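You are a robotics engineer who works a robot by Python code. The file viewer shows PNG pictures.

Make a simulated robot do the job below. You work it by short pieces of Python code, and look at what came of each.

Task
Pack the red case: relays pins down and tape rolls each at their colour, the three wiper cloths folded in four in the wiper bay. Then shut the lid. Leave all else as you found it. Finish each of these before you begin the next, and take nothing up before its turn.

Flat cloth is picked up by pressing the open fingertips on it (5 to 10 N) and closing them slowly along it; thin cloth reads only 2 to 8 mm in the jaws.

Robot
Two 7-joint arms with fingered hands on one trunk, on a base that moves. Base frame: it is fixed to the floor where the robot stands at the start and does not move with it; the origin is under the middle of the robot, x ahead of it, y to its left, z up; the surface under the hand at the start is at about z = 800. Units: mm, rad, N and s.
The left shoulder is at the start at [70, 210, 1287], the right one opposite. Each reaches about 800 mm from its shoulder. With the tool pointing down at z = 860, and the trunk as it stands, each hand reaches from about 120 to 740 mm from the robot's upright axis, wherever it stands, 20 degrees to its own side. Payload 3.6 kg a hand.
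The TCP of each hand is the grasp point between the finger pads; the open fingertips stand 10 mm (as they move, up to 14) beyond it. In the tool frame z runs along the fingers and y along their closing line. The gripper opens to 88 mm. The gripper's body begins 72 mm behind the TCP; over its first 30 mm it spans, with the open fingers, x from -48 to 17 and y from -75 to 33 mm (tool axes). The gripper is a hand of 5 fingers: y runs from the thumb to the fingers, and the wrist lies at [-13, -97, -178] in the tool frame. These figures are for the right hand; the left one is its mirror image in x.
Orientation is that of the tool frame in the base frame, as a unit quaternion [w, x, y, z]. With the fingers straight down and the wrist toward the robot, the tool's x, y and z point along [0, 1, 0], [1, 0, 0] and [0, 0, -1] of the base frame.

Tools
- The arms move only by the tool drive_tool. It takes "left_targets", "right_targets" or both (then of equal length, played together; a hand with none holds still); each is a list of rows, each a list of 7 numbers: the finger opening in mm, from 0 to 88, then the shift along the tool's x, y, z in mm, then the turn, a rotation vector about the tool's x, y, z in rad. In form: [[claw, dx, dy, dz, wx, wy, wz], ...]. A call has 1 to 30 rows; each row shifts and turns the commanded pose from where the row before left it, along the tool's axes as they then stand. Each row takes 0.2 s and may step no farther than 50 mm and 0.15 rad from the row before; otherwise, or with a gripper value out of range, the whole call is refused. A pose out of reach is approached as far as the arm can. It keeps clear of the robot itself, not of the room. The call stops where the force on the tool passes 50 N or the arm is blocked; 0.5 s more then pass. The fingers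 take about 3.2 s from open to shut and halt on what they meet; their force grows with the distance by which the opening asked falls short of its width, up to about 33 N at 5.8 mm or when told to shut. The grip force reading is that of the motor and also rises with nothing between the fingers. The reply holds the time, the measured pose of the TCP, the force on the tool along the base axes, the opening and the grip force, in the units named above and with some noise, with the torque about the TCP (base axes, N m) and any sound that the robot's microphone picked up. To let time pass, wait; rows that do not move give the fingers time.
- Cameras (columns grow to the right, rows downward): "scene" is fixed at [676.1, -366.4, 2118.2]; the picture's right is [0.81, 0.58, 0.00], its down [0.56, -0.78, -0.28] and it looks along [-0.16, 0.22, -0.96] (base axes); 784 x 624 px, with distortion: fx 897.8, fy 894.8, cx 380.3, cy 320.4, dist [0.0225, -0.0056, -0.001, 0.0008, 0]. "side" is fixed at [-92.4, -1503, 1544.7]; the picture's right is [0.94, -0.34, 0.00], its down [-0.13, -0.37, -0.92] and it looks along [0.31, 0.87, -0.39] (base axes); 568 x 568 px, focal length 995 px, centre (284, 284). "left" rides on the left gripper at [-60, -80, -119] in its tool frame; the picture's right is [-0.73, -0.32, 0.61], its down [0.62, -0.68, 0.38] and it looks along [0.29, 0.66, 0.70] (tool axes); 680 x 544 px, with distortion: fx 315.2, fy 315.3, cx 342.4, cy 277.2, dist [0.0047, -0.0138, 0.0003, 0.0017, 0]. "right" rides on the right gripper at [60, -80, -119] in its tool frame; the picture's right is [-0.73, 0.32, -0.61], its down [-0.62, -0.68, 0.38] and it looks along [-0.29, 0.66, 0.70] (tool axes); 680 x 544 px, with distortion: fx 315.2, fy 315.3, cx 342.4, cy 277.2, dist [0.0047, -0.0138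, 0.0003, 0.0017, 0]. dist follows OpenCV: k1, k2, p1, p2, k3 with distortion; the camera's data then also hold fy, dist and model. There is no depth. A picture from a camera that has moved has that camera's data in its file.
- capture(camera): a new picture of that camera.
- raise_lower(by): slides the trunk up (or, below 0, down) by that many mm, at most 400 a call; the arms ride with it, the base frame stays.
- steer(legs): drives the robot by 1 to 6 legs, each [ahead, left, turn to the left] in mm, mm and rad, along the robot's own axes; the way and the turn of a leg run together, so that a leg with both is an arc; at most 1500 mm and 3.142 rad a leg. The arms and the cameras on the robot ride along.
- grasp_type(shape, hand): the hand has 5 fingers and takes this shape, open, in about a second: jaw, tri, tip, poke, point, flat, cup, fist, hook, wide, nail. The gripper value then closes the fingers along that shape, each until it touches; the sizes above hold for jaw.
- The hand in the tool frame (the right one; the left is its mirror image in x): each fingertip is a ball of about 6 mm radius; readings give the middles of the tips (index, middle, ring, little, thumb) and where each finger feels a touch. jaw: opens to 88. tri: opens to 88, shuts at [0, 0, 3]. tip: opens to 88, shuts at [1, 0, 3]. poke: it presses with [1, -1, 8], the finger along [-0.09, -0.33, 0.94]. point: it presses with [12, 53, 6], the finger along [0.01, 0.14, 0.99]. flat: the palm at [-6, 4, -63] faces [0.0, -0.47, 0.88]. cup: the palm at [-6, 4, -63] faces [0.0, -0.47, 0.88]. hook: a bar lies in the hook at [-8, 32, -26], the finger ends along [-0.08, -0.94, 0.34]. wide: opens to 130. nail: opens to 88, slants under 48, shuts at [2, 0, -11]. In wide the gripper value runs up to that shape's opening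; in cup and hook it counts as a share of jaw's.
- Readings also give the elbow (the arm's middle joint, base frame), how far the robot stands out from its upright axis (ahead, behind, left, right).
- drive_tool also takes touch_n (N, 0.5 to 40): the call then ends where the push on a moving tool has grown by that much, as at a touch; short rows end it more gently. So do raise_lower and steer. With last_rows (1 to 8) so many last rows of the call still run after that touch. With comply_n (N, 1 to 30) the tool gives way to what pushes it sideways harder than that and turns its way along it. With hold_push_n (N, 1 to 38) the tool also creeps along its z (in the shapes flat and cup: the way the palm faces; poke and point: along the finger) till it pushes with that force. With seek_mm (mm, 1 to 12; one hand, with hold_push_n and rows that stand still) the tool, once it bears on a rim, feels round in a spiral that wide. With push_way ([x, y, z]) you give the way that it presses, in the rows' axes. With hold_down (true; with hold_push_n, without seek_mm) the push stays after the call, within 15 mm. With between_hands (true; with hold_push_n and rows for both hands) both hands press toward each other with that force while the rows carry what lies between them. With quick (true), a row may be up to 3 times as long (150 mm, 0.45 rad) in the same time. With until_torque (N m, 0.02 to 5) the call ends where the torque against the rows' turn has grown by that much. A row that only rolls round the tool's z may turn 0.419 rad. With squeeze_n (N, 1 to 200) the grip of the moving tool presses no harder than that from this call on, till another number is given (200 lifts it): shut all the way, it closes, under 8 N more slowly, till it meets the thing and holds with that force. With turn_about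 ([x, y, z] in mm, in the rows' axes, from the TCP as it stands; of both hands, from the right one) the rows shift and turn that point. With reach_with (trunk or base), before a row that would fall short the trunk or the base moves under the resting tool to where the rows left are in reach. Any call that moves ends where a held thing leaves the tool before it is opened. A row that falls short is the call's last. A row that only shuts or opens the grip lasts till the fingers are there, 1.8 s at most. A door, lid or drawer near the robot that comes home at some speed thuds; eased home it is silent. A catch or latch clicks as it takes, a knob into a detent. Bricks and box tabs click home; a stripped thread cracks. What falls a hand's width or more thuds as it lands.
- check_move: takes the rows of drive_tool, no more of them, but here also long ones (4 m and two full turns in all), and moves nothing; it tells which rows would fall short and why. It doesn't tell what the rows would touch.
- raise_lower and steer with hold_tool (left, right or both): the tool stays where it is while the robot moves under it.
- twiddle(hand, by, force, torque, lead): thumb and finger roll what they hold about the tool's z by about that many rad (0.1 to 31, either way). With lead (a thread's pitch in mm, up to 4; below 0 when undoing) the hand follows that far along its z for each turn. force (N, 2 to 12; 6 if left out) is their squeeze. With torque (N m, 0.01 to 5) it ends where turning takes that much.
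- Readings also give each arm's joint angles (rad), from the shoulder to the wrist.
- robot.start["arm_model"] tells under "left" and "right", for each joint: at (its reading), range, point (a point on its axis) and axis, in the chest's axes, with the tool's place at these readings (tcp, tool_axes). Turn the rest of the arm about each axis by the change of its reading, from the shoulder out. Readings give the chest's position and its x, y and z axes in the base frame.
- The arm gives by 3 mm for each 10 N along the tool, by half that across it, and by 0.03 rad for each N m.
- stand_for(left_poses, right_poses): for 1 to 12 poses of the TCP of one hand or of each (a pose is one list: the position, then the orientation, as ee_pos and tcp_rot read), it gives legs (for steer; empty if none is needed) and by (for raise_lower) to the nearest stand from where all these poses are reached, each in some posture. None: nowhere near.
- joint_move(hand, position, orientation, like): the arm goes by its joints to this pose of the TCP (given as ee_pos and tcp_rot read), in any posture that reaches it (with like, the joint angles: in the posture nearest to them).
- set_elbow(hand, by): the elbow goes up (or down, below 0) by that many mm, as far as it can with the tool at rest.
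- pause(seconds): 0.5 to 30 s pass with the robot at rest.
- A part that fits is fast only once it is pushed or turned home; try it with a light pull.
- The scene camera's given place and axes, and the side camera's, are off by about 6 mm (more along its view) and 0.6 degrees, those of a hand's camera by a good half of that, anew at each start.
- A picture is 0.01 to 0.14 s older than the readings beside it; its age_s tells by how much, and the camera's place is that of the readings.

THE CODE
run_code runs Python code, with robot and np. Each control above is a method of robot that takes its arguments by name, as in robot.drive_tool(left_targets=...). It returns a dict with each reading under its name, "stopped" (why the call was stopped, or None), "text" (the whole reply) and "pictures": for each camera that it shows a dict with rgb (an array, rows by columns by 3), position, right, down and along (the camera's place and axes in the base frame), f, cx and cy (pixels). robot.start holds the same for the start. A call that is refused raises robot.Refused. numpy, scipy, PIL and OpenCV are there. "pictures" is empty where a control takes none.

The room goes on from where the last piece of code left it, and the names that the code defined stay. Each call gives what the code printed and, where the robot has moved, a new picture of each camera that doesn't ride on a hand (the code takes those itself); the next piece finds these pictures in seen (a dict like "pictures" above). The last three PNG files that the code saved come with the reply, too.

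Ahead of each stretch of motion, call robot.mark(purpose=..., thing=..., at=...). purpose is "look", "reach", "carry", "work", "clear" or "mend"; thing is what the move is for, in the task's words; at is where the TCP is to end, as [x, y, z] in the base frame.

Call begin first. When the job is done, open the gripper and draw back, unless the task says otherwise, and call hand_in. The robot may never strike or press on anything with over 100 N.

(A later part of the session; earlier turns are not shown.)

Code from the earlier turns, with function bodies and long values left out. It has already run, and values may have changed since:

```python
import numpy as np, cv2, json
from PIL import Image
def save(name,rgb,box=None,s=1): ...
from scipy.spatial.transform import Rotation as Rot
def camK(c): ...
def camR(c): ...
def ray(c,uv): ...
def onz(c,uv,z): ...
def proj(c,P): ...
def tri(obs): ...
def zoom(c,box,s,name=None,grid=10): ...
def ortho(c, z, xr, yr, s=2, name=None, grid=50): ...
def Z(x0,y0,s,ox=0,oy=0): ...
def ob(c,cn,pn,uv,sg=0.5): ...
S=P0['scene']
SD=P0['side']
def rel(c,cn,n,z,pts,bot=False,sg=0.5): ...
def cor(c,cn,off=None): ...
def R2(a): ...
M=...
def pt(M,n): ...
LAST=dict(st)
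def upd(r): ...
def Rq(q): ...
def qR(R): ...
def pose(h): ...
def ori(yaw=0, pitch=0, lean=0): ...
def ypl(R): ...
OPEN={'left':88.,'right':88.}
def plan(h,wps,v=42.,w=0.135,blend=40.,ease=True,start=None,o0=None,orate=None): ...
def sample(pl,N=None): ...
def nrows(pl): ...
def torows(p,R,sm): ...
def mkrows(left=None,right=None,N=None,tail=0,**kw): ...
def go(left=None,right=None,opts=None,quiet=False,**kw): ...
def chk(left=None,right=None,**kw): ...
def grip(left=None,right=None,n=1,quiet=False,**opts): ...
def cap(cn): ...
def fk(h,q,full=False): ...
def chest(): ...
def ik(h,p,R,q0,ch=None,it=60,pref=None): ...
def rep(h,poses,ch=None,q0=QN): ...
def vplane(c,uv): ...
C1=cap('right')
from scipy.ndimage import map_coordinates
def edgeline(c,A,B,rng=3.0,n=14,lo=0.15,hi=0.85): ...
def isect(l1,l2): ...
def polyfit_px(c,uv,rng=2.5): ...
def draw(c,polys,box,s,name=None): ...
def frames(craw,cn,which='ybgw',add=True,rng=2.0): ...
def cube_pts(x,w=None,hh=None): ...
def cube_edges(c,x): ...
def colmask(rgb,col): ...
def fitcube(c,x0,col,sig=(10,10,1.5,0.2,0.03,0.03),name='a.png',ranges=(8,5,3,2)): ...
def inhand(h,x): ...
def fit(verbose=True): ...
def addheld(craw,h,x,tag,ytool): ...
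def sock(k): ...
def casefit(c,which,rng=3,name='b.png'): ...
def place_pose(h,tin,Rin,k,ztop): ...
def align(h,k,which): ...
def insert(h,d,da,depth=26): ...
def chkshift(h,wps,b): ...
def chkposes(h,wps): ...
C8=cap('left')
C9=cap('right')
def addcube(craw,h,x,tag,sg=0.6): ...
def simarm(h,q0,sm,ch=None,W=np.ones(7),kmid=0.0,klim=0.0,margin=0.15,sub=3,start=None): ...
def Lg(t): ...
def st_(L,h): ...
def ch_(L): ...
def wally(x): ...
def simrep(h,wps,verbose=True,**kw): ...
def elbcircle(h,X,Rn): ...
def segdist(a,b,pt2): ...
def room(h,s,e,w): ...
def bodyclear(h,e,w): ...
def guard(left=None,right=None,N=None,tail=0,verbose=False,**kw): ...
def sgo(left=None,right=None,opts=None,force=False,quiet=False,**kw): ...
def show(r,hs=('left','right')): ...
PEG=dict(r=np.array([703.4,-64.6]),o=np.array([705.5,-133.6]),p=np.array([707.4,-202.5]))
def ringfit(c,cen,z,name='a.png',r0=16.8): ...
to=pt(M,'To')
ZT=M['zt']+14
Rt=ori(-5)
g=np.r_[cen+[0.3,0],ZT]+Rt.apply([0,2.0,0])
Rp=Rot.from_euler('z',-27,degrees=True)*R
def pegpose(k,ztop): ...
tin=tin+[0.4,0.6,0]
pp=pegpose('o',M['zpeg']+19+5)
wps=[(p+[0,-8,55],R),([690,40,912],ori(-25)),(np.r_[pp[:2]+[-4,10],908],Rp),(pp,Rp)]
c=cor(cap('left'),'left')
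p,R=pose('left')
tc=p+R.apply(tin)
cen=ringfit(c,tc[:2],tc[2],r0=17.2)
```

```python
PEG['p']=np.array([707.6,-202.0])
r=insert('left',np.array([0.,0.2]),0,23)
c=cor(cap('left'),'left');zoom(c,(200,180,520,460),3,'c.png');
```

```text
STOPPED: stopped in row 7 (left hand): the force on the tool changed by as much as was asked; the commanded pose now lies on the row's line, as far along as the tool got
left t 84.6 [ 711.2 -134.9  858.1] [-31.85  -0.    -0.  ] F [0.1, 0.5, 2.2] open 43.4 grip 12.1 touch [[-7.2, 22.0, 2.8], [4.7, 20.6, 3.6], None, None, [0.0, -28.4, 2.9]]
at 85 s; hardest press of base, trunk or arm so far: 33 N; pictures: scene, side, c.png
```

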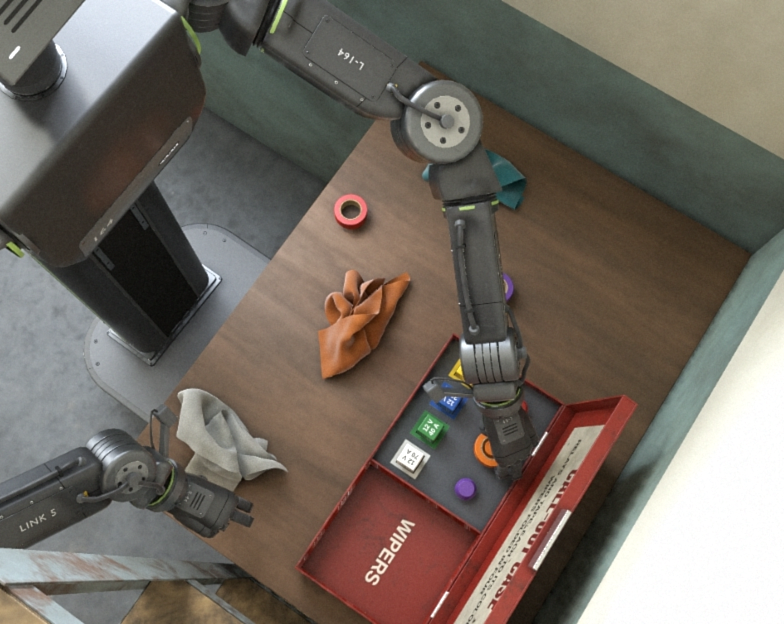

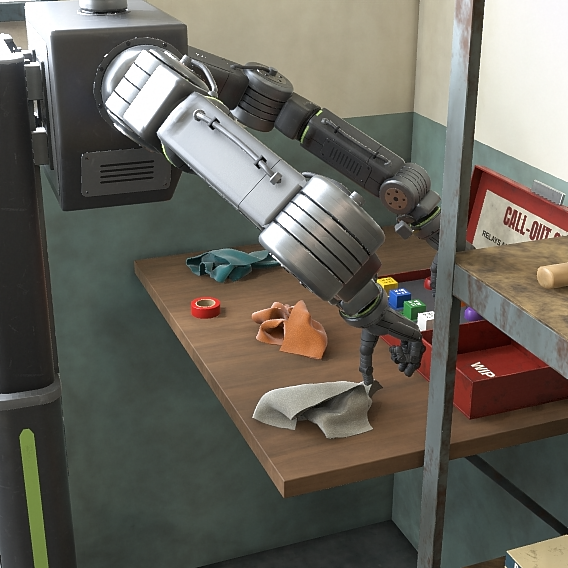

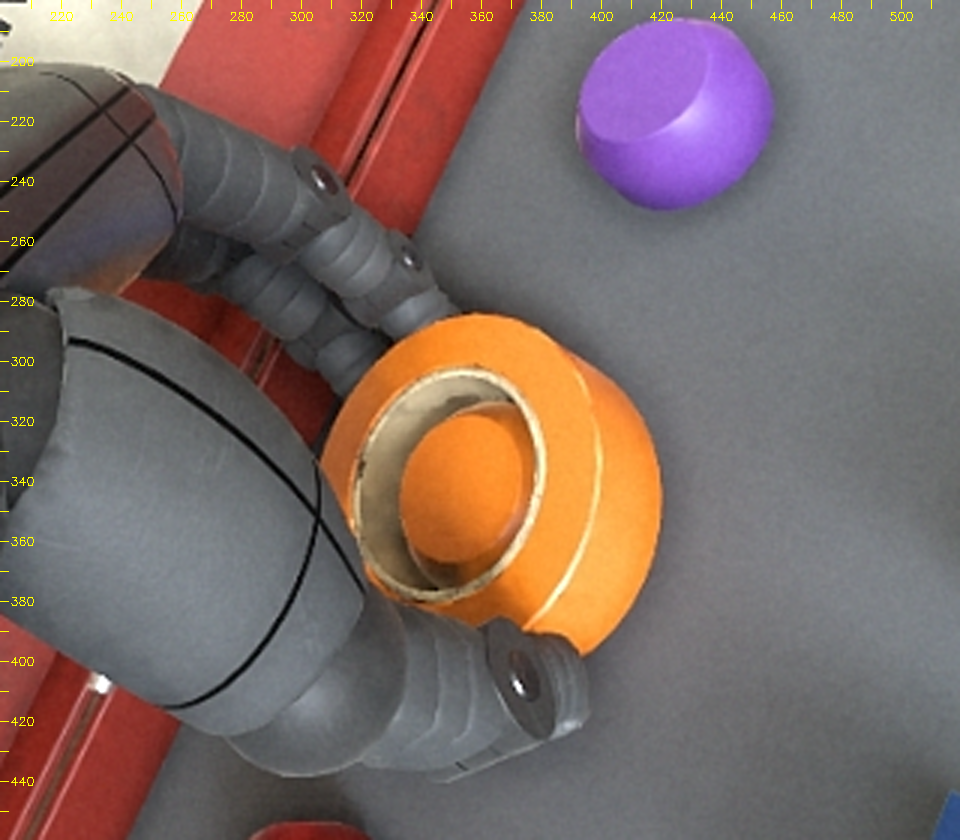

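```python
def release_tape(h):
    r=upd(robot.drive_tool(**{h+'_targets':[[60,0,-1,0,0,0,0]]*3+[[60,0,0,0,0,0,0]]*2}));OPEN[h]=60;show(r,[h]);print(LAST[h+'_fingertips'])
p,R=pose('left')
robot.mark(purpose='clear',thing='orange tape roll',at=[float(p[0]),float(p[1]),895.])
release_tape('left')
p,R=pose('left');tp=pt(M,'Tp')
for yw in (-10,10):
    Rt=ori(yw)
    wps=[(p+[-2,0,42],R,60),(np.r_[tp[:2]+[22,-35],893],Rt,68),(np.r_[tp[:2],850],Rt,68)]
    guard(left=wps+[(np.r_[tp[:2],ZT],Rt,68)],v=36,blend=25,verbose=True)
```

```text
left t 86.8 [ 708.6 -133.1  857.5] [-31.85  -0.    -0.  ] F [-0.3, 0.0, 0.5] open 60.8 grip 0.0 touch None
[[-7.8, 35.5, 2.6], [6.7, 37.3, 2.9], [21.1, -4.7, -46.9], [31.3, -7.0, -51.7], [0.3, -37.2, 3.4]]
left: 11 rows, joint margin 0.67 (j6, row 7), room 19, worst swing 19, body 90, err 0, end q [ 0.96  0.97 -1.74  1.64  0.33 -0.56  1.26] elbow [ 309.  266. 1171.] OK
    [ 708. -133.  877.] [-32.  -0.  -0.] [ 1.24  0.32 -1.81  1.07  1.13 -0.52  0.48] [ 431.   98. 1183.]
    [ 696. -116.  899.] [-30.  -0.  -0.] [ 1.28  0.42 -1.8   1.24  1.02 -0.58  0.63] [ 427.  129. 1197.]
    [678. -86. 898.] [-26.  -0.  -0.] [ 1.27  0.53 -1.79  1.38  0.88 -0.62  0.78] [ 413.  161. 1198.]
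    [659. -56. 897.] [-22.  -0.  -0.] [ 1.24  0.64 -1.78  1.51  0.78 -0.66  0.9 ] [ 396.  190. 1197.]
    [641. -26. 896.] [-19.  -0.  -0.] [ 1.22  0.74 -1.76  1.61  0.69 -0.7   0.99] [ 377.  216. 1197.]
    [622.   5. 895.] [-15.  -0.  -0.] [ 1.19  0.84 -1.75  1.7   0.62 -0.72  1.06] [ 357.  239. 1199.]
    [604.  34. 893.] [-11.  -0.  -0.] [ 1.16  0.94 -1.74  1.77  0.56 -0.74  1.13] [ 335.  259. 1201.]
    [588.  60. 876.] [-10.  -0.  -0.] [ 1.11  1.   -1.74  1.78  0.5  -0.7   1.17] [ 317.  272. 1198.]
    [576.  79. 849.] [-10.  -0.  -0.] [ 1.04  1.02 -1.75  1.74  0.42 -0.62  1.2 ] [ 306.  276. 1189.]
    [575.  82. 825.] [-10.  -0.  -0.] [ 0.99  0.99 -1.74  1.67  0.36 -0.58  1.24] [ 308.  269. 1177.]
    [575.  82. 814.] [-10.  -0.  -0.] [ 0.96  0.97 -1.74  1.64  0.33 -0.56  1.26] [ 309.  266. 1171.]
left: 11 rows, joint margin 0.40 (j6, row 7), room 30, worst swing 30, body 90, err 0, end q [ 0.96  0.91 -1.73  1.68  0.26 -0.86  1.62] elbow [ 318.  255. 1162.] OK
    [ 708. -133.  877.] [-32.  -0.  -0.] [ 1.24  0.32 -1.81  1.07  1.13 -0.52  0.48] [ 431.   99. 1183.]
    [ 697. -117.  899.] [-28.  -0.  -0.] [ 1.28  0.41 -1.8   1.24  0.99 -0.6   0.68] [ 427.  127. 1197.]
    [678. -87. 898.] [-21.  -0.  -0.] [ 1.25  0.52 -1.77  1.4   0.8  -0.68  0.92] [ 414.  158. 1194.]
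    [660. -57. 897.] [-14.  -0.  -0.] [ 1.22  0.62 -1.75  1.52  0.67 -0.78  1.09] [ 397.  185. 1192.]
    [641. -27. 896.] [-7. -0. -0.] [ 1.19  0.71 -1.73  1.63  0.58 -0.86  1.23] [ 380.  208. 1190.]
    [623.   4. 895.] [-0. -0. -0.] [ 1.16  0.8  -1.71  1.72  0.51 -0.94  1.36] [ 363.  229. 1189.]
    [604.  34. 893.] [ 7. -0. -0.] [ 1.12  0.88 -1.7   1.8   0.46 -1.01  1.47] [ 344.  247. 1190.]
    [588.  60. 877.] [10. -0. -0.] [ 1.08  0.94 -1.71  1.82  0.4  -1.    1.53] [ 328.  260. 1187.]
    [576.  79. 849.] [10. -0. -0.] [ 1.02  0.96 -1.73  1.78  0.33 -0.92  1.57] [ 316.  265. 1179.]
    [575.  82. 825.] [10. -0. -0.] [ 0.97  0.93 -1.73  1.71  0.28 -0.88  1.6 ] [ 317.  258. 1168.]
    [575.  82. 814.] [10. -0. -0.] [ 0.96  0.91 -1.73  1.68  0.26 -0.86  1.62] [ 318.  255. 1162.]
at 87 s; hardest press of base, trunk or arm so far: 33 N; pictures: scene, side
```

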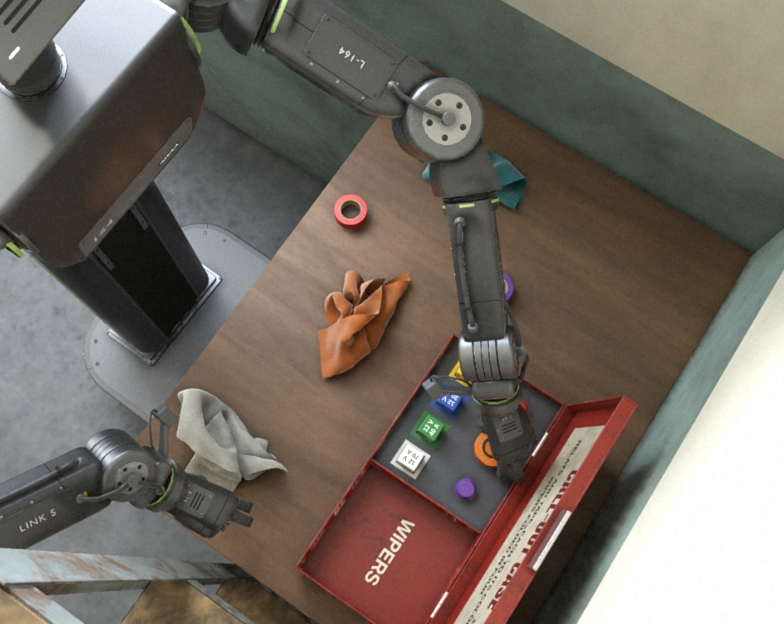

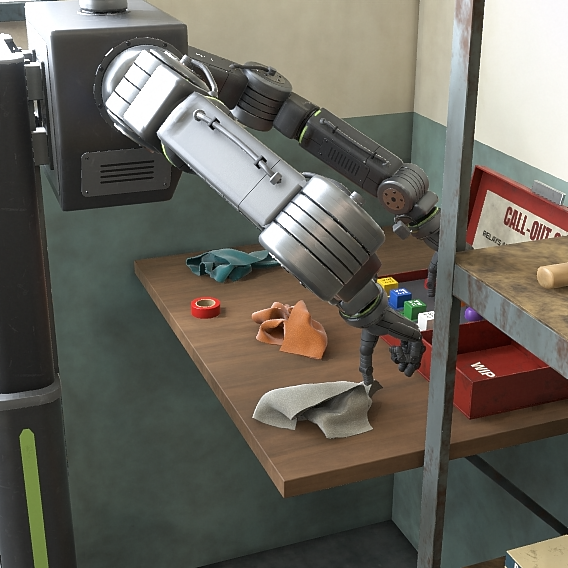

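```python
Rt=ori(10);g=np.r_[tp[:2],ZT]+Rt.apply([0.5,4,0])
robot.mark(purpose='reach',thing='purple tape roll',at=[float(a) for a in g])
wps=[(p+[-2,0,42],R,60),(np.r_[g[:2]+[20,-32],893],Rt,70),(np.r_[g[:2],855],Rt,70),(g,Rt,70)]
sgo(left=wps,v=32,blend=22)
r=grip(left=0,squeeze_n=12)
c=cor(cap('left'),'left');cen=ringfit(c,tp[:2],tp[2],r0=17.0);p,R=pose('left')
tin=R.inv().apply(np.r_[cen,tp[2]]-p);print(tin)
Rp=Rot.from_euler('z',-30-ypl(R)[0],degrees=True)*R
pp=pegpose('p',M['zpeg']+19+5)
wps=[(p+[6,-10,88],R),([660,-70,910],ori(-20)),(np.r_[pp[:2]+[-4,10],905],Rp),(pp,Rp)]
guard(left=wps,v=36,blend=25);chk(left=wps,v=36,blend=25)
```

```text
left: 13 rows, joint margin 0.39 (j6, row 9), room 32, worst swing 32, body 90, err 0, end q [ 0.96  0.91 -1.73  1.66  0.27 -0.85  1.61] elbow [ 319.  254. 1162.] OK
left t 90.7 [578.4  82.6 814.8] [ 9.9  -0.24 -0.1 ] F [-0.9, 0.0, 0.1] open 69.7 grip 0.1 touch None
   elbows [319.0, 255.0, 1163.0] [240.0, -675.0, 1209.0]
left t 92.8 [578.8  83.3 815.3] [ 9.9  -0.24 -0.1 ] F [-1.0, 0.3, 0.2] open 42.6 grip 12.1 touch [[-7.2, 23.3, 2.3], [5.8, 23.1, 2.9], None, None, [0.3, -27.0, 2.8]]
ring [575.9  81.4] r 17.0 score 86.8
[-1.35877716 -3.22929212 -3.82004364]
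left: 13 rows, joint margin 0.41 (j6, row 3), room 26, worst swing 26, body 71, err 0, end q [ 1.22  0.11 -1.78  0.9   1.08 -0.58  0.57] elbow [ 436.   37. 1176.] OK
13 rows
every row is in reach
left fingertips at the last pose, as now bent (base frame): [[730.0, -222.0, 877.0], [736.0, -210.0, 877.0], [716.0, -182.0, 931.0], [720.0, -174.0, 937.0], [684.0, -188.0, 878.0]]
at 93 s; hardest press of base, trunk or arm so far: 33 N; pictures: scene, side, a.png
```

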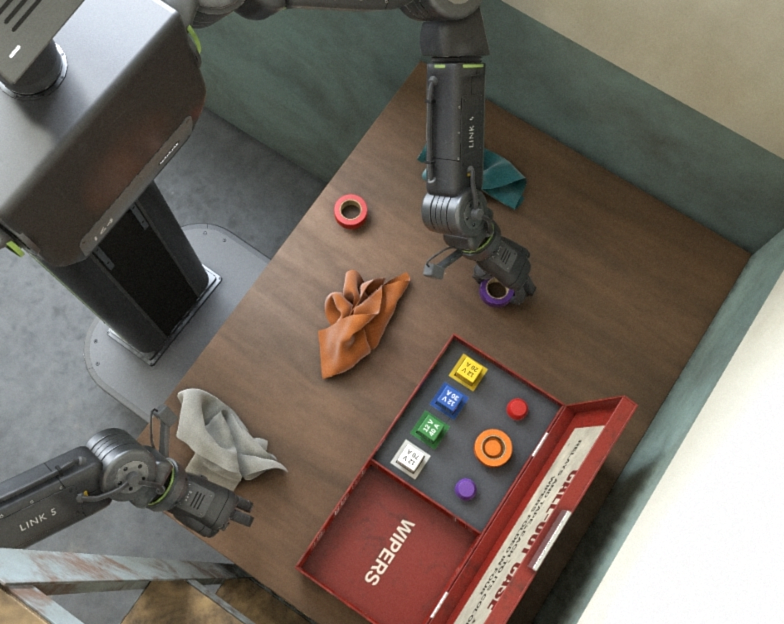

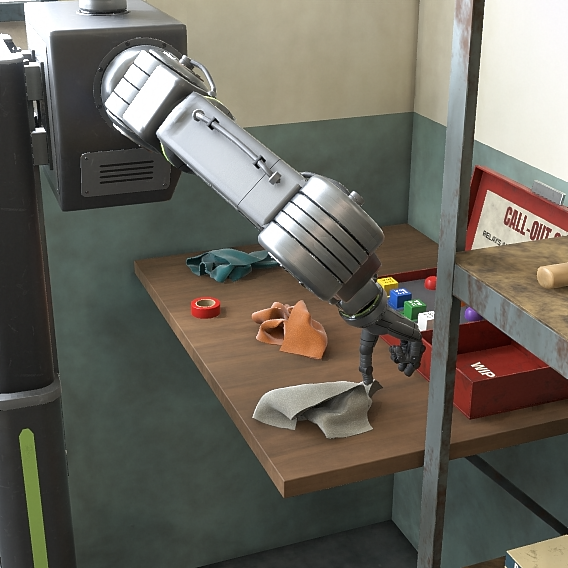

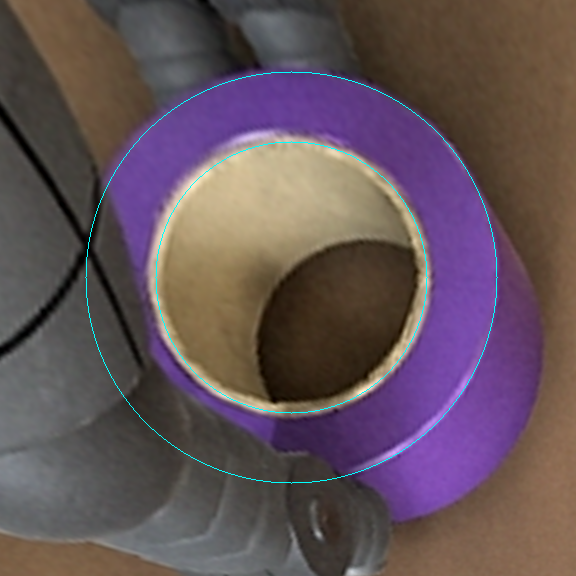

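```python
wps=[(p+[14,-28,88],R),([660,-70,910],ori(-20)),(np.r_[pp[:2]+[-4,10],905],Rp),(pp,Rp)]
robot.mark(purpose='carry',thing='purple tape roll',at=[float(pp[0]),float(pp[1]),859.])
sgo(left=wps,v=36,blend=25)
c=cor(cap('left'),'left');p,R=pose('left');tc=p+R.apply(tin)
cen=ringfit(c,tc[:2],tc[2],r0=17.2);print(tc,PEG['p'])
ortho(c,M['zpeg'],(660,760),(-270,-150),6,'b.png',10);
```

```text
left: 13 rows, joint margin 0.38 (j6, row 3), room 35, worst swing 35, body 71, err 0, end q [ 1.22  0.11 -1.77  0.9   1.08 -0.58  0.57] elbow [ 436.   37. 1176.] OK
left t 96.7 [ 710.2 -202.6  879.5] [-30.1   -0.14  -0.21] F [-0.5, 0.5, 0.0] open 42.6 grip 12.1 touch [[-7.5, 22.6, 3.3], [5.9, 21.9, 3.3], None, None, [-0.7, -28.1, 2.0]]
   elbows [436.0, 44.0, 1174.0] [240.0, -675.0, 1209.0]
ring [ 707.  -202.2] r 16.8 score 79.4
[ 706.72572514 -202.17322388  883.32290632] [ 707.6 -202. ]
at 97 s; hardest press of base, trunk or arm so far: 33 N; pictures: scene, side, a.png, b.png
```

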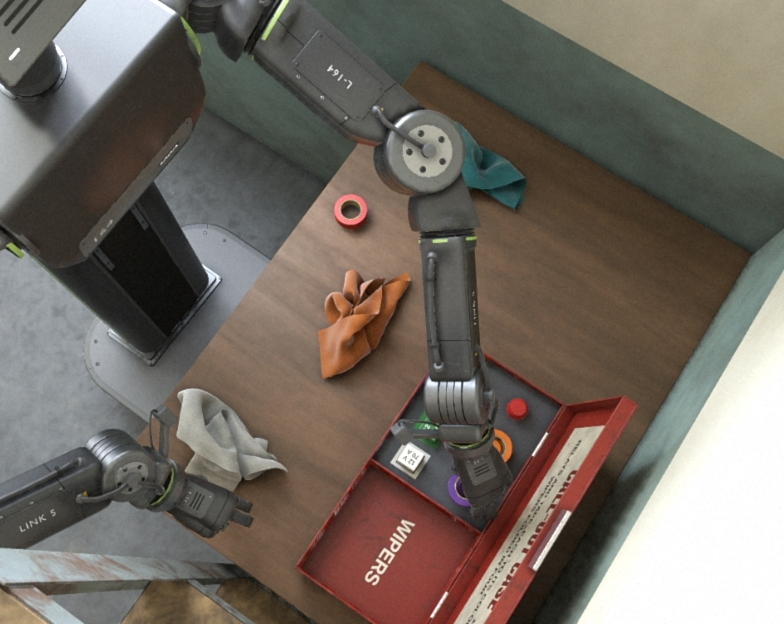

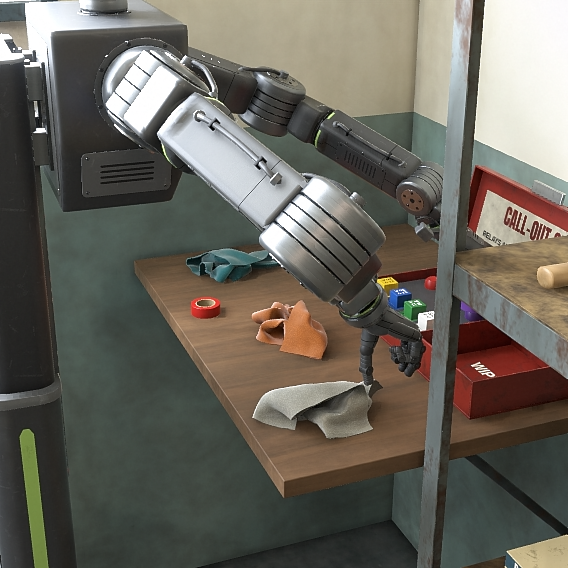

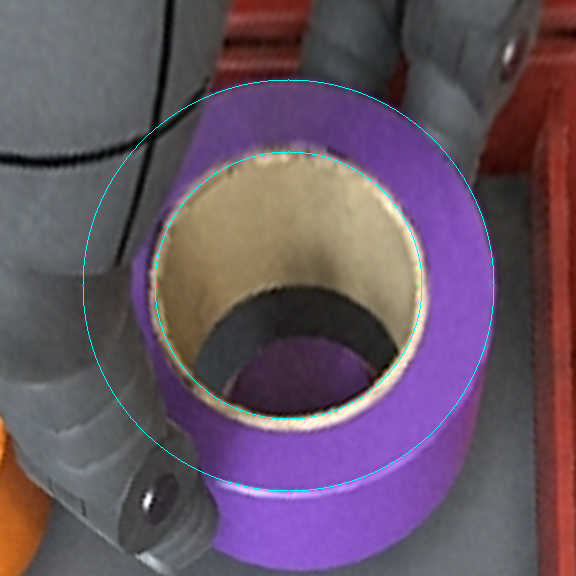

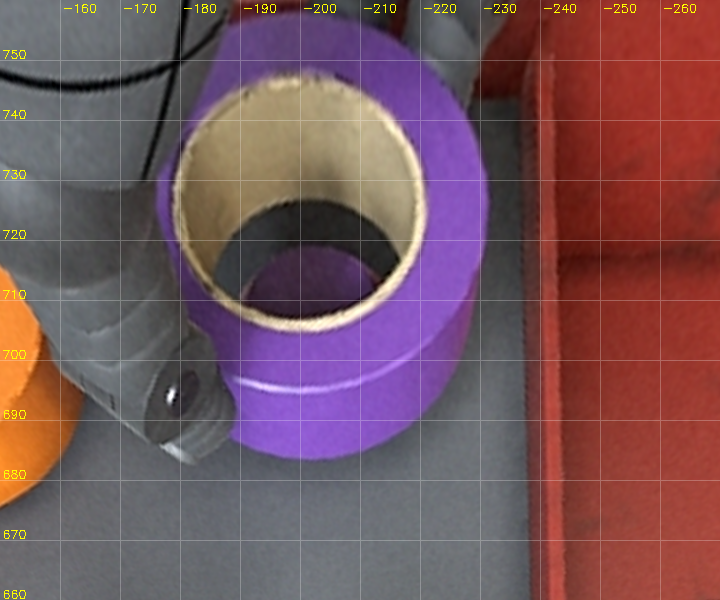

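```python
r=insert('left',np.array([0.6,0.1]),0,24)
p,R=pose('left')
if p[2]<861:
    robot.mark(purpose='clear',thing='purple tape roll',at=[float(p[0]),float(p[1]),895.])
    release_tape('left')
Sc=cor(cap('scene'),'scene')
a=ortho(cor(S,'scene'),815,(260,560),(130,330),3.5,None,20)
b=ortho(cor(C8,'left'),815,(260,560),(130,330),3.5,None,20)
Image.fromarray(np.hstack([a,b])).save('a.png')
a=ortho(Sc,815,(320,520),(-200,50),3.5,None,20)
b=ortho(cor(C1,'right'),815,(320,520),(-200,50),3.5,None,20)
Image.fromarray(np.vstack([a,b])).save('b.png')
a=ortho(cor(S,'scene'),815,(260,520),(-440,-270),4,None,20)
b=ortho(cor(C9,'right'),815,(260,520),(-440,-270),4,None,20)
Image.fromarray(np.hstack([a,b])).save('c.png')
```

```text
STOPPED: stopped in row 7 (left hand): the force on the tool changed by as much as was asked; the commanded pose now lies on the row's line, as far along as the tool got
left t 99.0 [ 711.  -202.7  859. ] [-3.01e+01  2.00e-02 -2.60e-01] F [-0.3, -0.1, 1.1] open 42.6 grip 12.2 touch [[-7.6, 22.6, 3.1], [6.5, 22.3, 3.4], None, None, [-0.7, -27.8, 2.0]]
left t 100.5 [ 708.4 -201.1  858.6] [-30.1   -0.14  -0.21] F [0.2, 0.4, -0.4] open 60.5 grip 0.1 touch None
[[-7.1, 36.0, 3.8], [7.5, 36.1, 3.5], [21.4, -4.4, -48.1], [31.4, -7.0, -52.8], [0.2, -36.2, 3.1]]
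at 101 s; hardest press of base, trunk or arm so far: 33 N; pictures: scene, side, a.png, b.png, c.png
```

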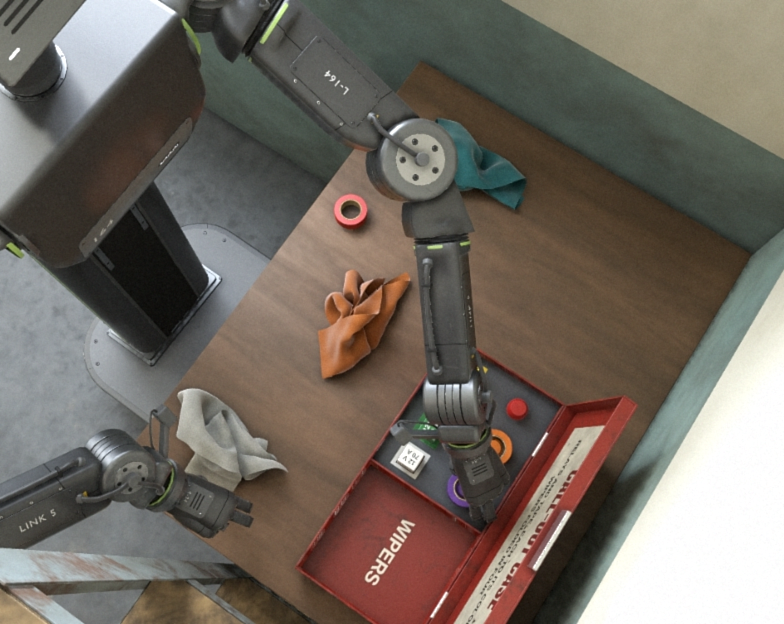

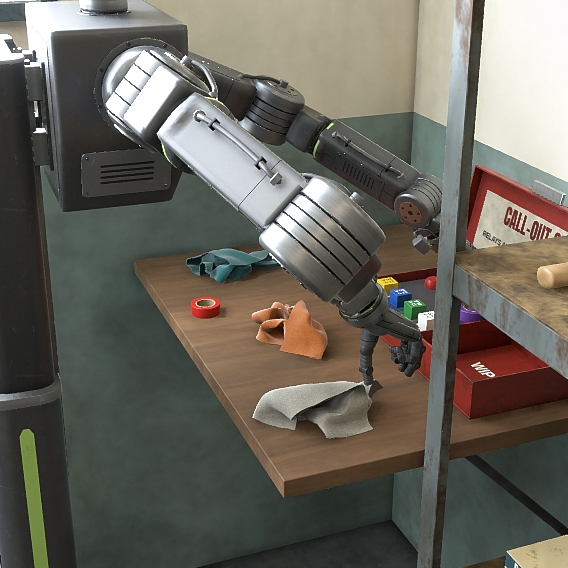

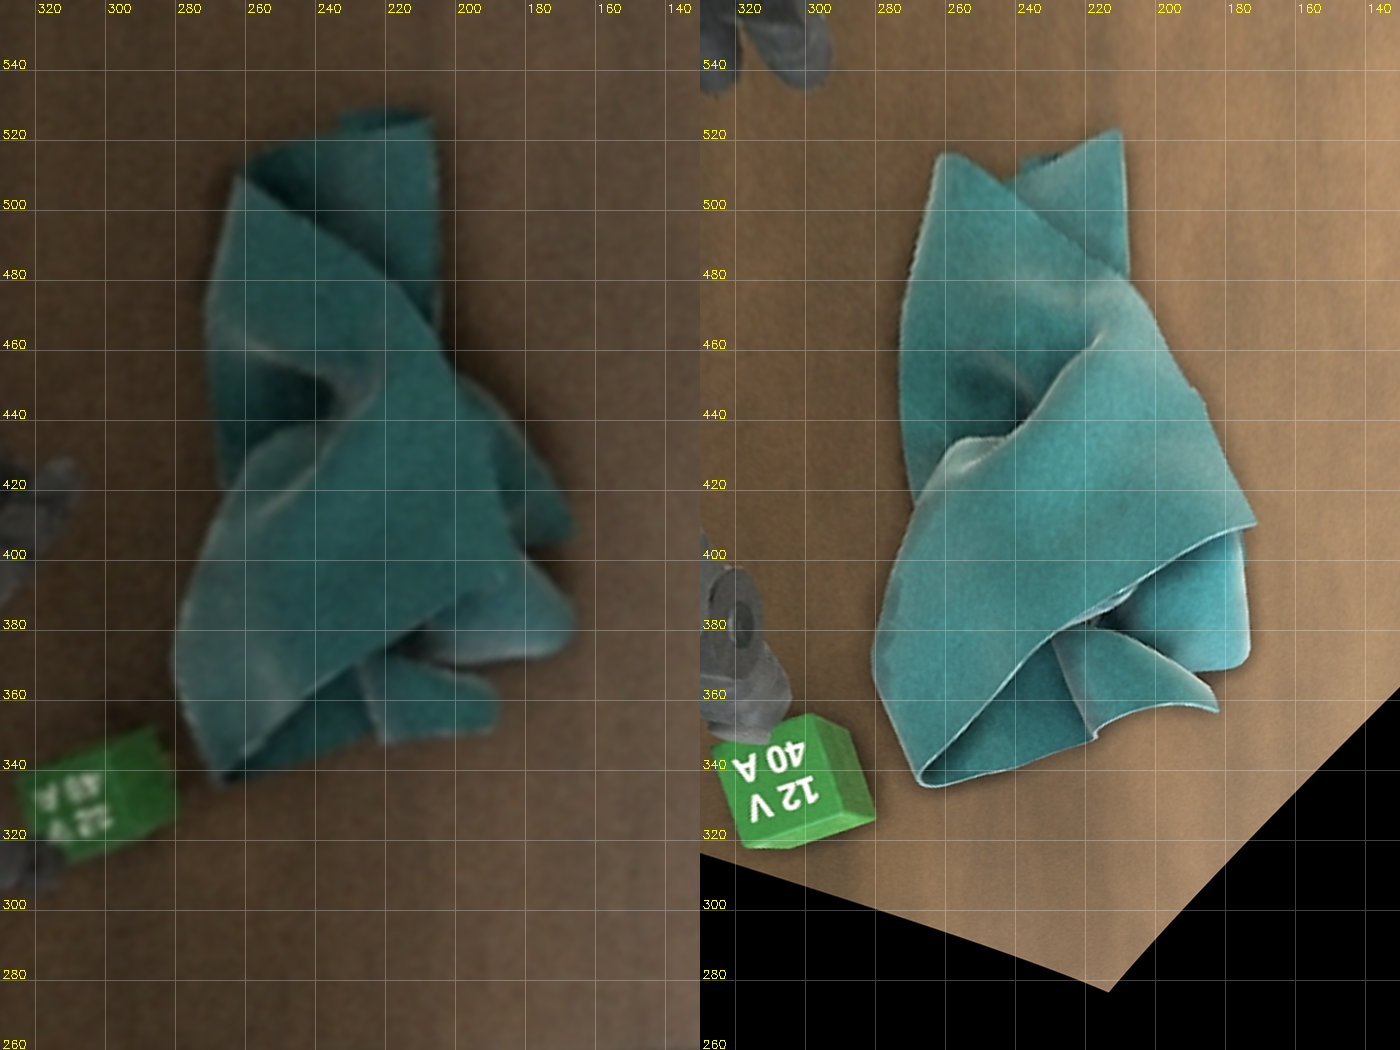

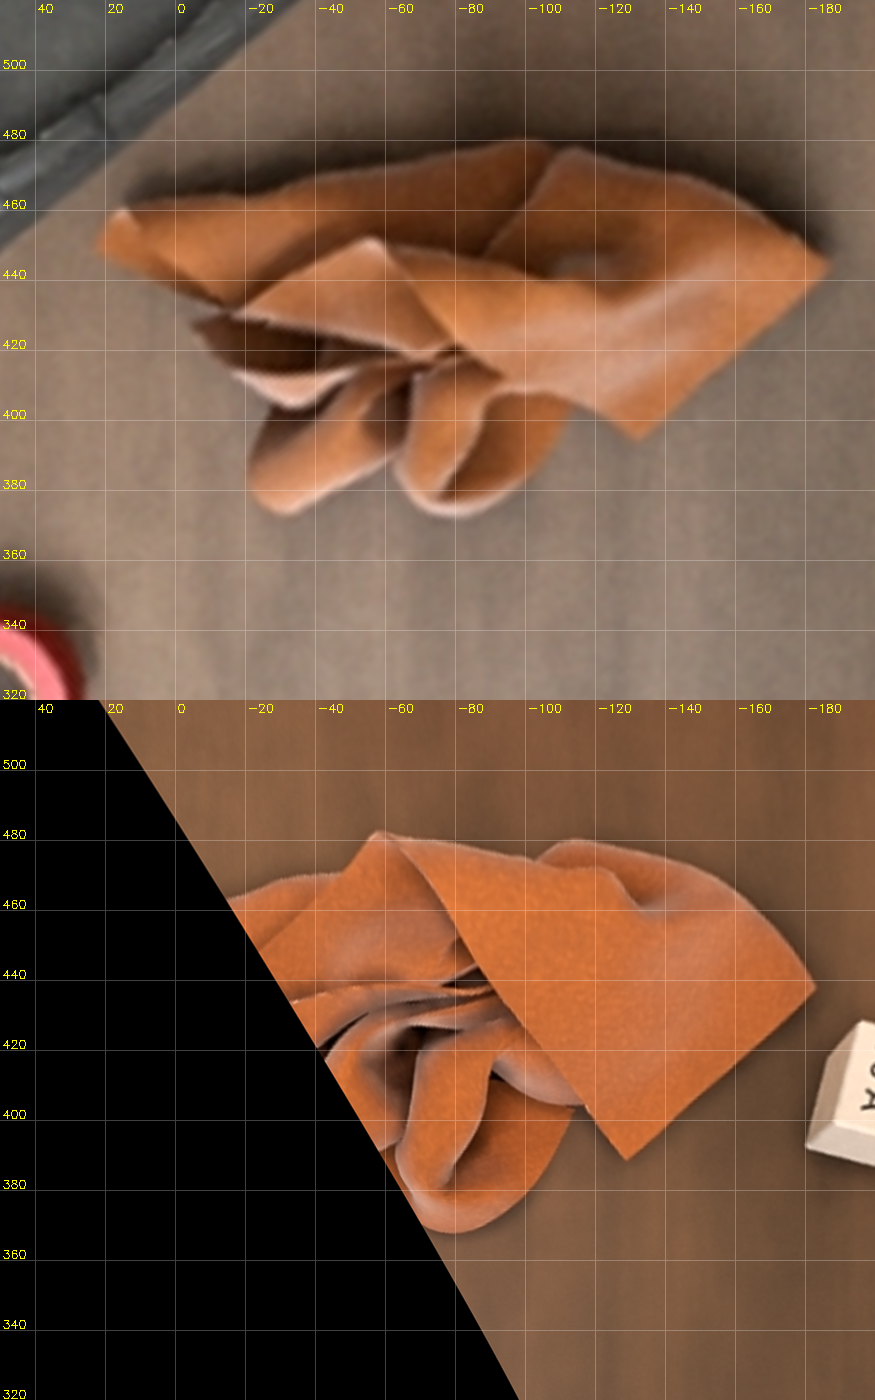

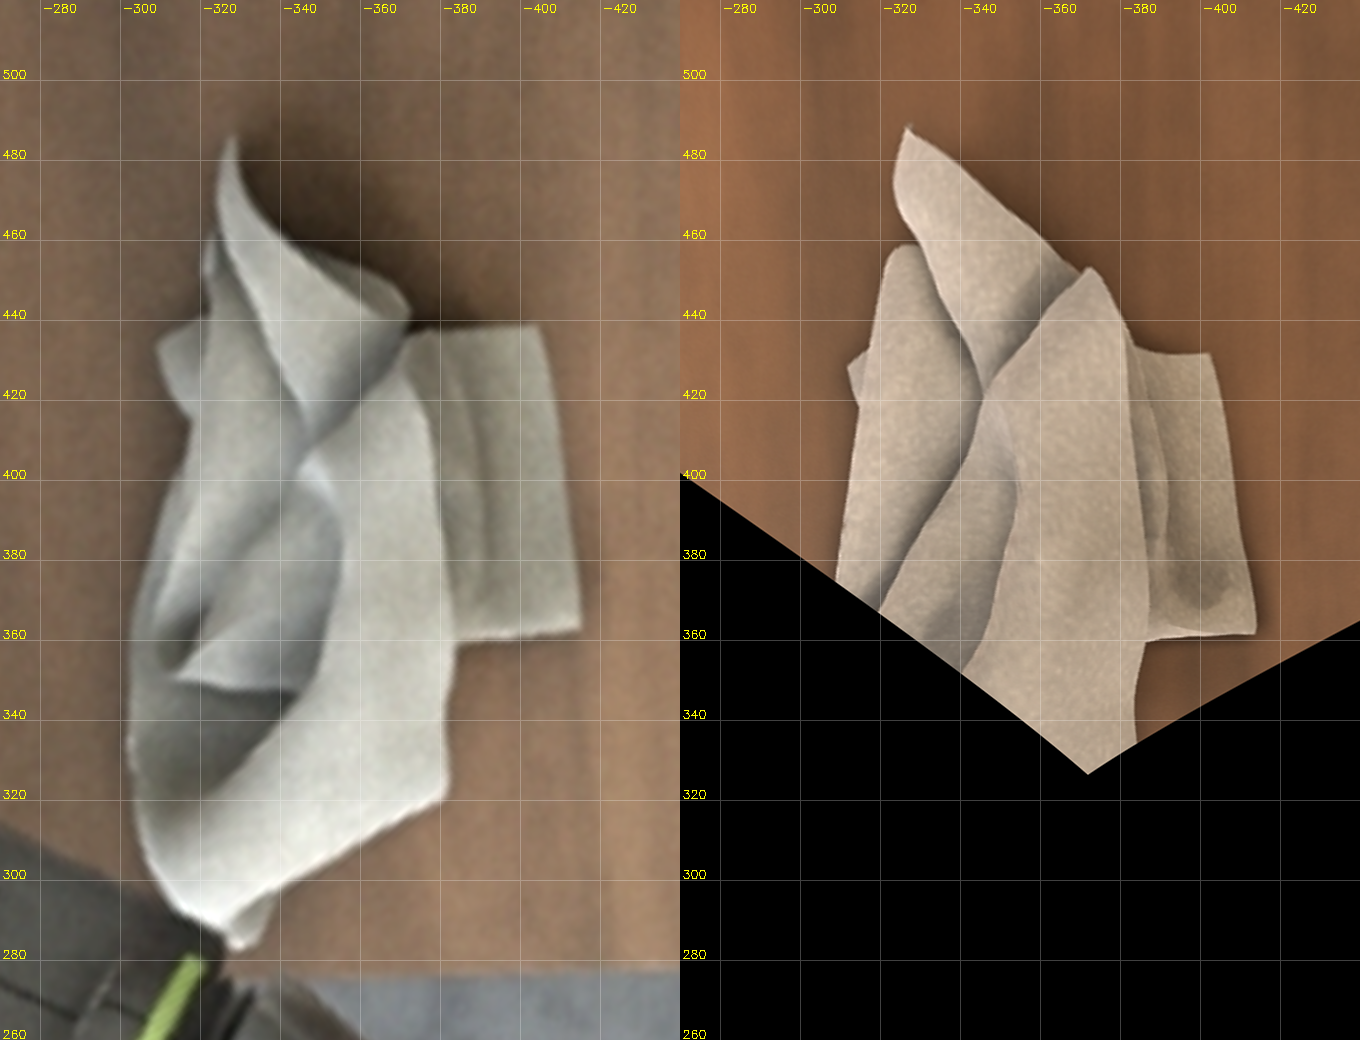

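```python
p,R=pose('left')
robot.mark(purpose='clear',thing='purple tape roll',at=[620.,-140.,900.])
sgo(left=[(p+[-2,0,42],R,60),([620,-140,902],ori(-24),68)],v=32,blend=22)
robot.mark(purpose='reach',thing='red tape roll',at=[320.,56.,814.])
r=upd(robot.steer(legs=[[-38,-52,0]],hold_tool='both'));show(r)
print(LAST['robot x, y, heading'],LAST['left_elbow'],LAST['right_elbow'],LAST['chest position'])
tr=pt(M,'Tr');p,R=pose('left')
for yw in (0,12):
    Rt=ori(yw);g=np.r_[tr[:2],ZT]+Rt.apply([0.8,3.5,0])
    wps=[([520,-70,895],ori(-12),68),(np.r_[g[:2]+[30,-15],878],Rt,70),(np.r_[g[:2],850],Rt,70),(g,Rt,70)]
    guard(left=wps,v=34,blend=22,verbose=(yw==12))
```

```text
left: 6 rows, joint margin 0.53 (j2, row 1), room 143, worst swing 141, body 72, err 0, end q [ 1.21  0.51 -1.74  1.62  0.62 -0.85  1.08] elbow [ 410.  155. 1181.] OK
left t 102.4 [ 619.4 -140.3  902.1] [-23.99   0.28  -0.23] F [0.3, -0.7, 0.6] open 68.3 grip 0.1 touch None
   elbows [409.0, 157.0, 1181.0] [240.0, -675.0, 1209.0]
left t 104.5 [ 620.4 -138.   901.7] [-24.08   0.16  -0.03] F [0.3, 0.0, 0.8] open 68.3 grip 0.1 touch None
right t 104.5 [ 451.7 -412.7  893.9] [10.14 -0.23 -0.1 ] F [0.3, -0.4, -0.4] open 49.3 grip 0.0 touch None
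[44.4, -230.2, 0.004] [366.0, 125.0, 1193.0] [253.0, -695.0, 1179.0] [46.3, -231.6, 1286.1]
left: 14 rows, joint margin 0.17 (j4, row 11), room 14, worst swing 14, body 117, err 0, end q [ 0.65  1.32 -1.88  2.18 -0.39 -0.92  1.89] elbow [ 167.  269. 1198.] NOT OK
left: 14 rows, joint margin 0.15 (j4, row 11), room 19, worst swing 19, body 111, err 0, end q [ 0.63  1.27 -1.87  2.2  -0.31 -1.1   2.01] elbow [ 174.  264. 1185.] OK
    [ 606. -128.  901.] [-22.   0.  -0.] [ 1.22  0.63 -1.74  1.58  0.7  -0.75  0.97] [ 359.  137. 1190.]
    [ 580. -110.  899.] [-19.   0.  -0.] [ 1.18  0.72 -1.73  1.72  0.6  -0.81  1.08] [ 342.  159. 1187.]
    [553. -92. 897.] [-16.   0.  -0.] [ 1.14  0.8  -1.72  1.83  0.51 -0.87  1.18] [ 324.  179. 1185.]
    [527. -75. 895.] [-13.   0.  -0.] [ 1.1   0.88 -1.71  1.94  0.43 -0.93  1.27] [ 305.  197. 1184.]
    [500. -57. 893.] [-9. -0. -0.] [ 1.06  0.95 -1.71  2.03  0.35 -0.98  1.35] [ 286.  213. 1183.]
    [474. -39. 890.] [-5. -0. -0.] [ 1.01  1.02 -1.72  2.12  0.27 -1.03  1.44] [ 266.  226. 1184.]
    [447. -22. 888.] [-2. -0. -0.] [ 0.96  1.09 -1.72  2.19  0.2  -1.07  1.52] [ 246.  239. 1186.]
    [421.  -4. 885.] [ 2. -0. -0.] [ 0.9   1.16 -1.74  2.26  0.12 -1.11  1.61] [ 226.  249. 1190.]
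    [394.  14. 882.] [ 6. -0. -0.] [ 0.85  1.23 -1.75  2.32  0.04 -1.14  1.69] [ 206.  259. 1196.]
    [368.  31. 880.] [10. -0. -0.] [ 0.79  1.29 -1.78  2.36 -0.04 -1.16  1.78] [ 187.  267. 1204.]
    [342.  47. 869.] [12. -0. -0.] [ 0.73  1.34 -1.81  2.37 -0.15 -1.16  1.87] [ 172.  271. 1209.]
    [324.  56. 846.] [12. -0. -0.] [ 0.67  1.34 -1.85  2.31 -0.26 -1.12  1.95] [ 166.  271. 1204.]
    [321.  57. 824.] [12. -0. -0.] [ 0.64  1.29 -1.86  2.24 -0.3  -1.11  1.99] [ 172.  266. 1191.]
    [321.  57. 814.] [12. -0. -0.] [ 0.63  1.27 -1.87  2.2  -0.31 -1.1   2.01] [ 174.  264. 1185.]
at 104 s; hardest press of base, trunk or arm so far: 33 N; pictures: scene, side
```

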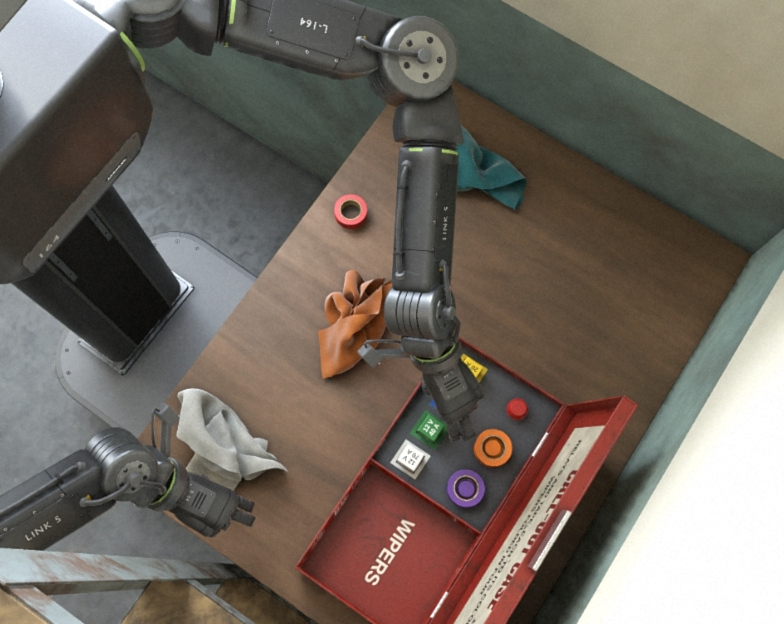

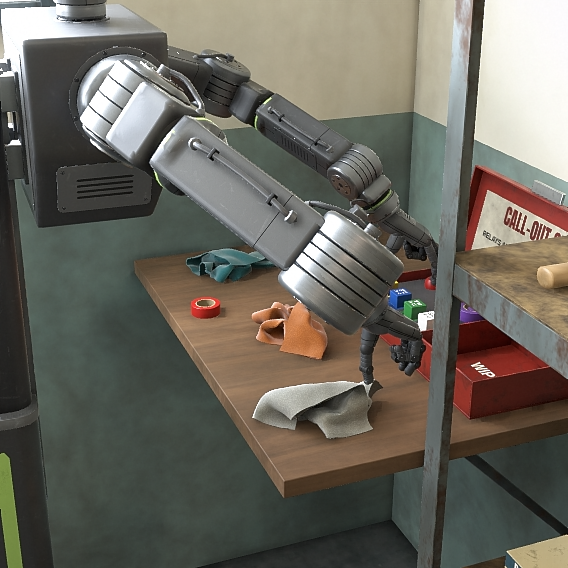

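```python
Sd=cor(SD,'side')
for uv in [(110,41),(157,38),(157,85),(110,88),(123,50),(147,78)]:
    d=ray(Sd,np.array(uv,float))[0];t=(343-Sd['position'][1])/d[1];print(uv,(Sd['position']+t*d).round(0))
zoom(seen['side'],(80,0,260,160),5,'a.png');zoom(SD,(80,0,260,160),5,'b.png');
```

```text
(110, 41) [ 231.  343. 1236.]
(157, 38) [ 319.  343. 1236.]
(157, 85) [ 314.  343. 1149.]
(110, 88) [ 225.  343. 1150.]
(123, 50) [ 254.  343. 1218.]
(147, 78) [ 296.  343. 1164.]
at 104 s; hardest press of base, trunk or arm so far: 33 N; pictures: a.png, b.png
```

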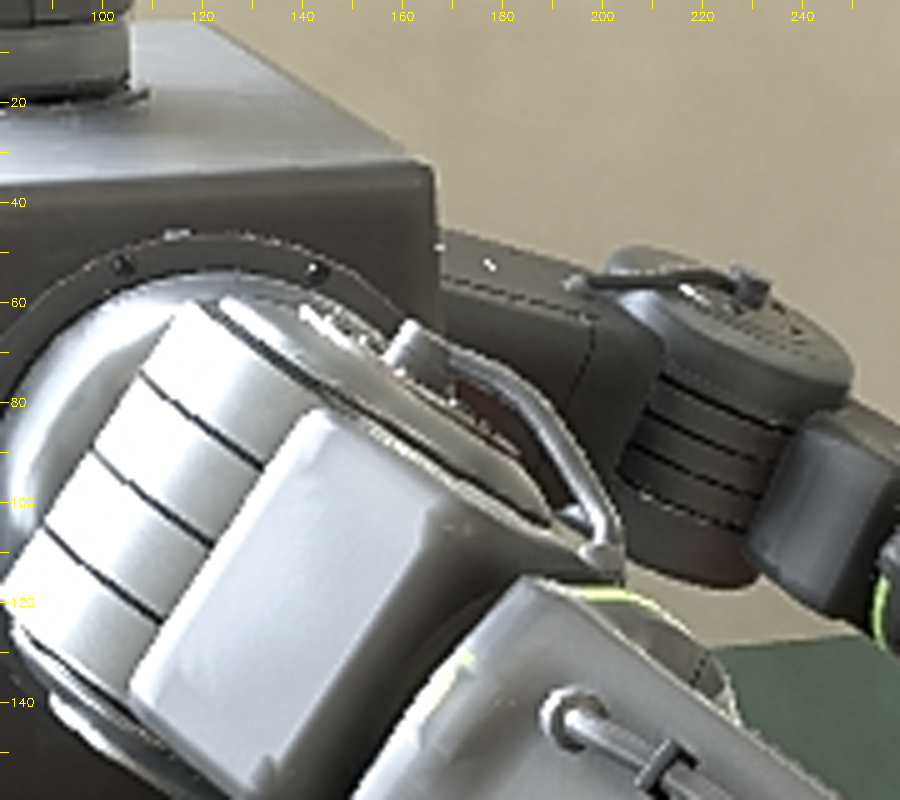

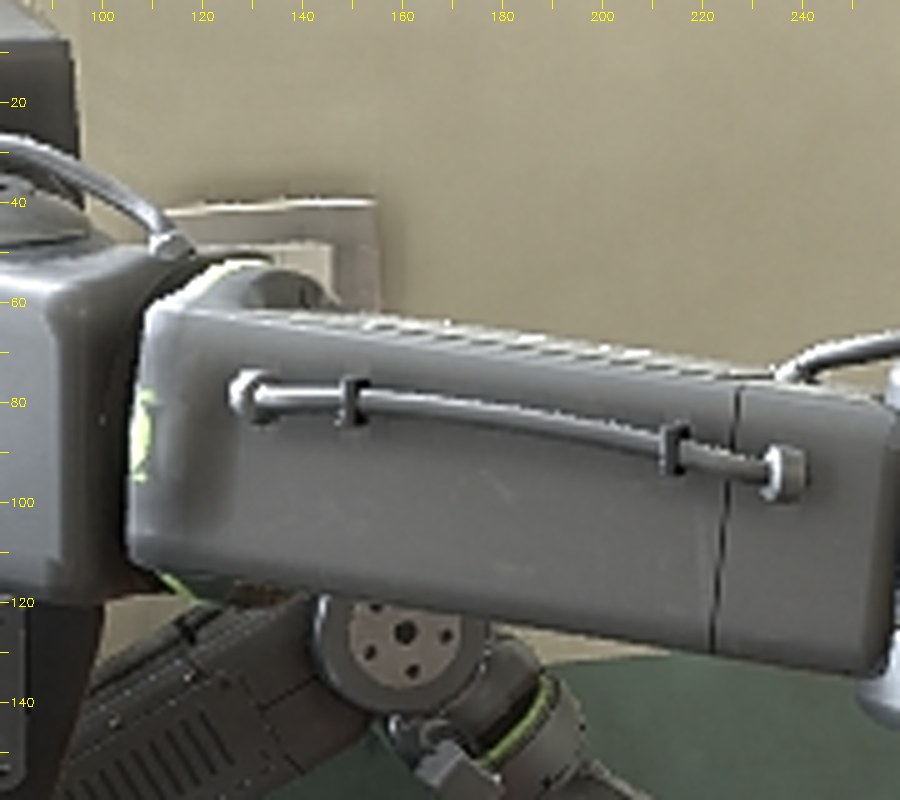

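```python
Rt=ori(10,0,-7);g=np.r_[tr[:2],ZT]+Rt.apply([0.8,3.5,0])
wps=[([520,-75,895],ori(-12,0,-2),68),(np.r_[g[:2]+[28,-18],874],Rt,70),(np.r_[g[:2]+[0,-2],846],Rt,70),(g,Rt,70)]
sgo(left=wps,v=32,blend=22)
r=grip(left=0,squeeze_n=12)
c=cor(cap('left'),'left');cen=ringfit(c,tr[:2],tr[2],r0=17.0);p,R=pose('left')
tin=R.inv().apply(np.r_[cen,tr[2]]-p);print(tin)
Rp=Rot.from_euler('z',-18-ypl(R)[0],degrees=True)*R
pp=pegpose('r',M['zpeg']+19+5)
wps=[(p+[14,-10,58],R),([530,-30,905],ori(-10,0,-7)),(np.r_[pp[:2]+[-10,2],905],Rp),(pp,Rp)]
guard(left=wps,v=36,blend=25);chk(left=wps,v=36,blend=25)
```

```text
left: 14 rows, joint margin 0.10 (j6, row 11), room 27, worst swing 27, body 97, err 0, end q [ 0.67  1.21 -1.91  2.21 -0.26 -1.23  1.9 ] elbow [ 188.  256. 1175.] OK
left t 108.4 [321.6  56.  813.5] [10.07  0.2  -6.9 ] F [-0.3, -0.5, -0.2] open 70.0 grip 0.0 touch None
   elbows [186.0, 256.0, 1174.0] [253.0, -695.0, 1179.0]
left t 110.4 [321.9  55.8 813.5] [10.07  0.2  -6.9 ] F [-0.4, -0.3, 0.2] open 44.2 grip 11.8 touch [[-5.7, 25.5, 4.5], [7.1, 24.6, 3.8], None, None, [0.4, -25.7, 2.8]]
ring [320.1  56.6] r 16.4 score 79.4
[ 1.79522227 -1.59330874 -5.46032979]
left: 15 rows, joint margin 0.11 (j6, row 2), room 28, worst swing 28, body 99, err 0, end q [ 1.21  0.45 -1.73  1.03  0.93 -0.6   0.63] elbow [ 380.   87. 1181.] OK
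15 rows
every row is in reach
left fingertips at the last pose, as now bent (base frame): [[728.0, -82.0, 874.0], [733.0, -68.0, 875.0], [703.0, -51.0, 931.0], [705.0, -43.0, 937.0], [676.0, -57.0, 875.0]]
at 110 s; hardest press of base, trunk or arm so far: 33 N; pictures: scene, side, a.png
```

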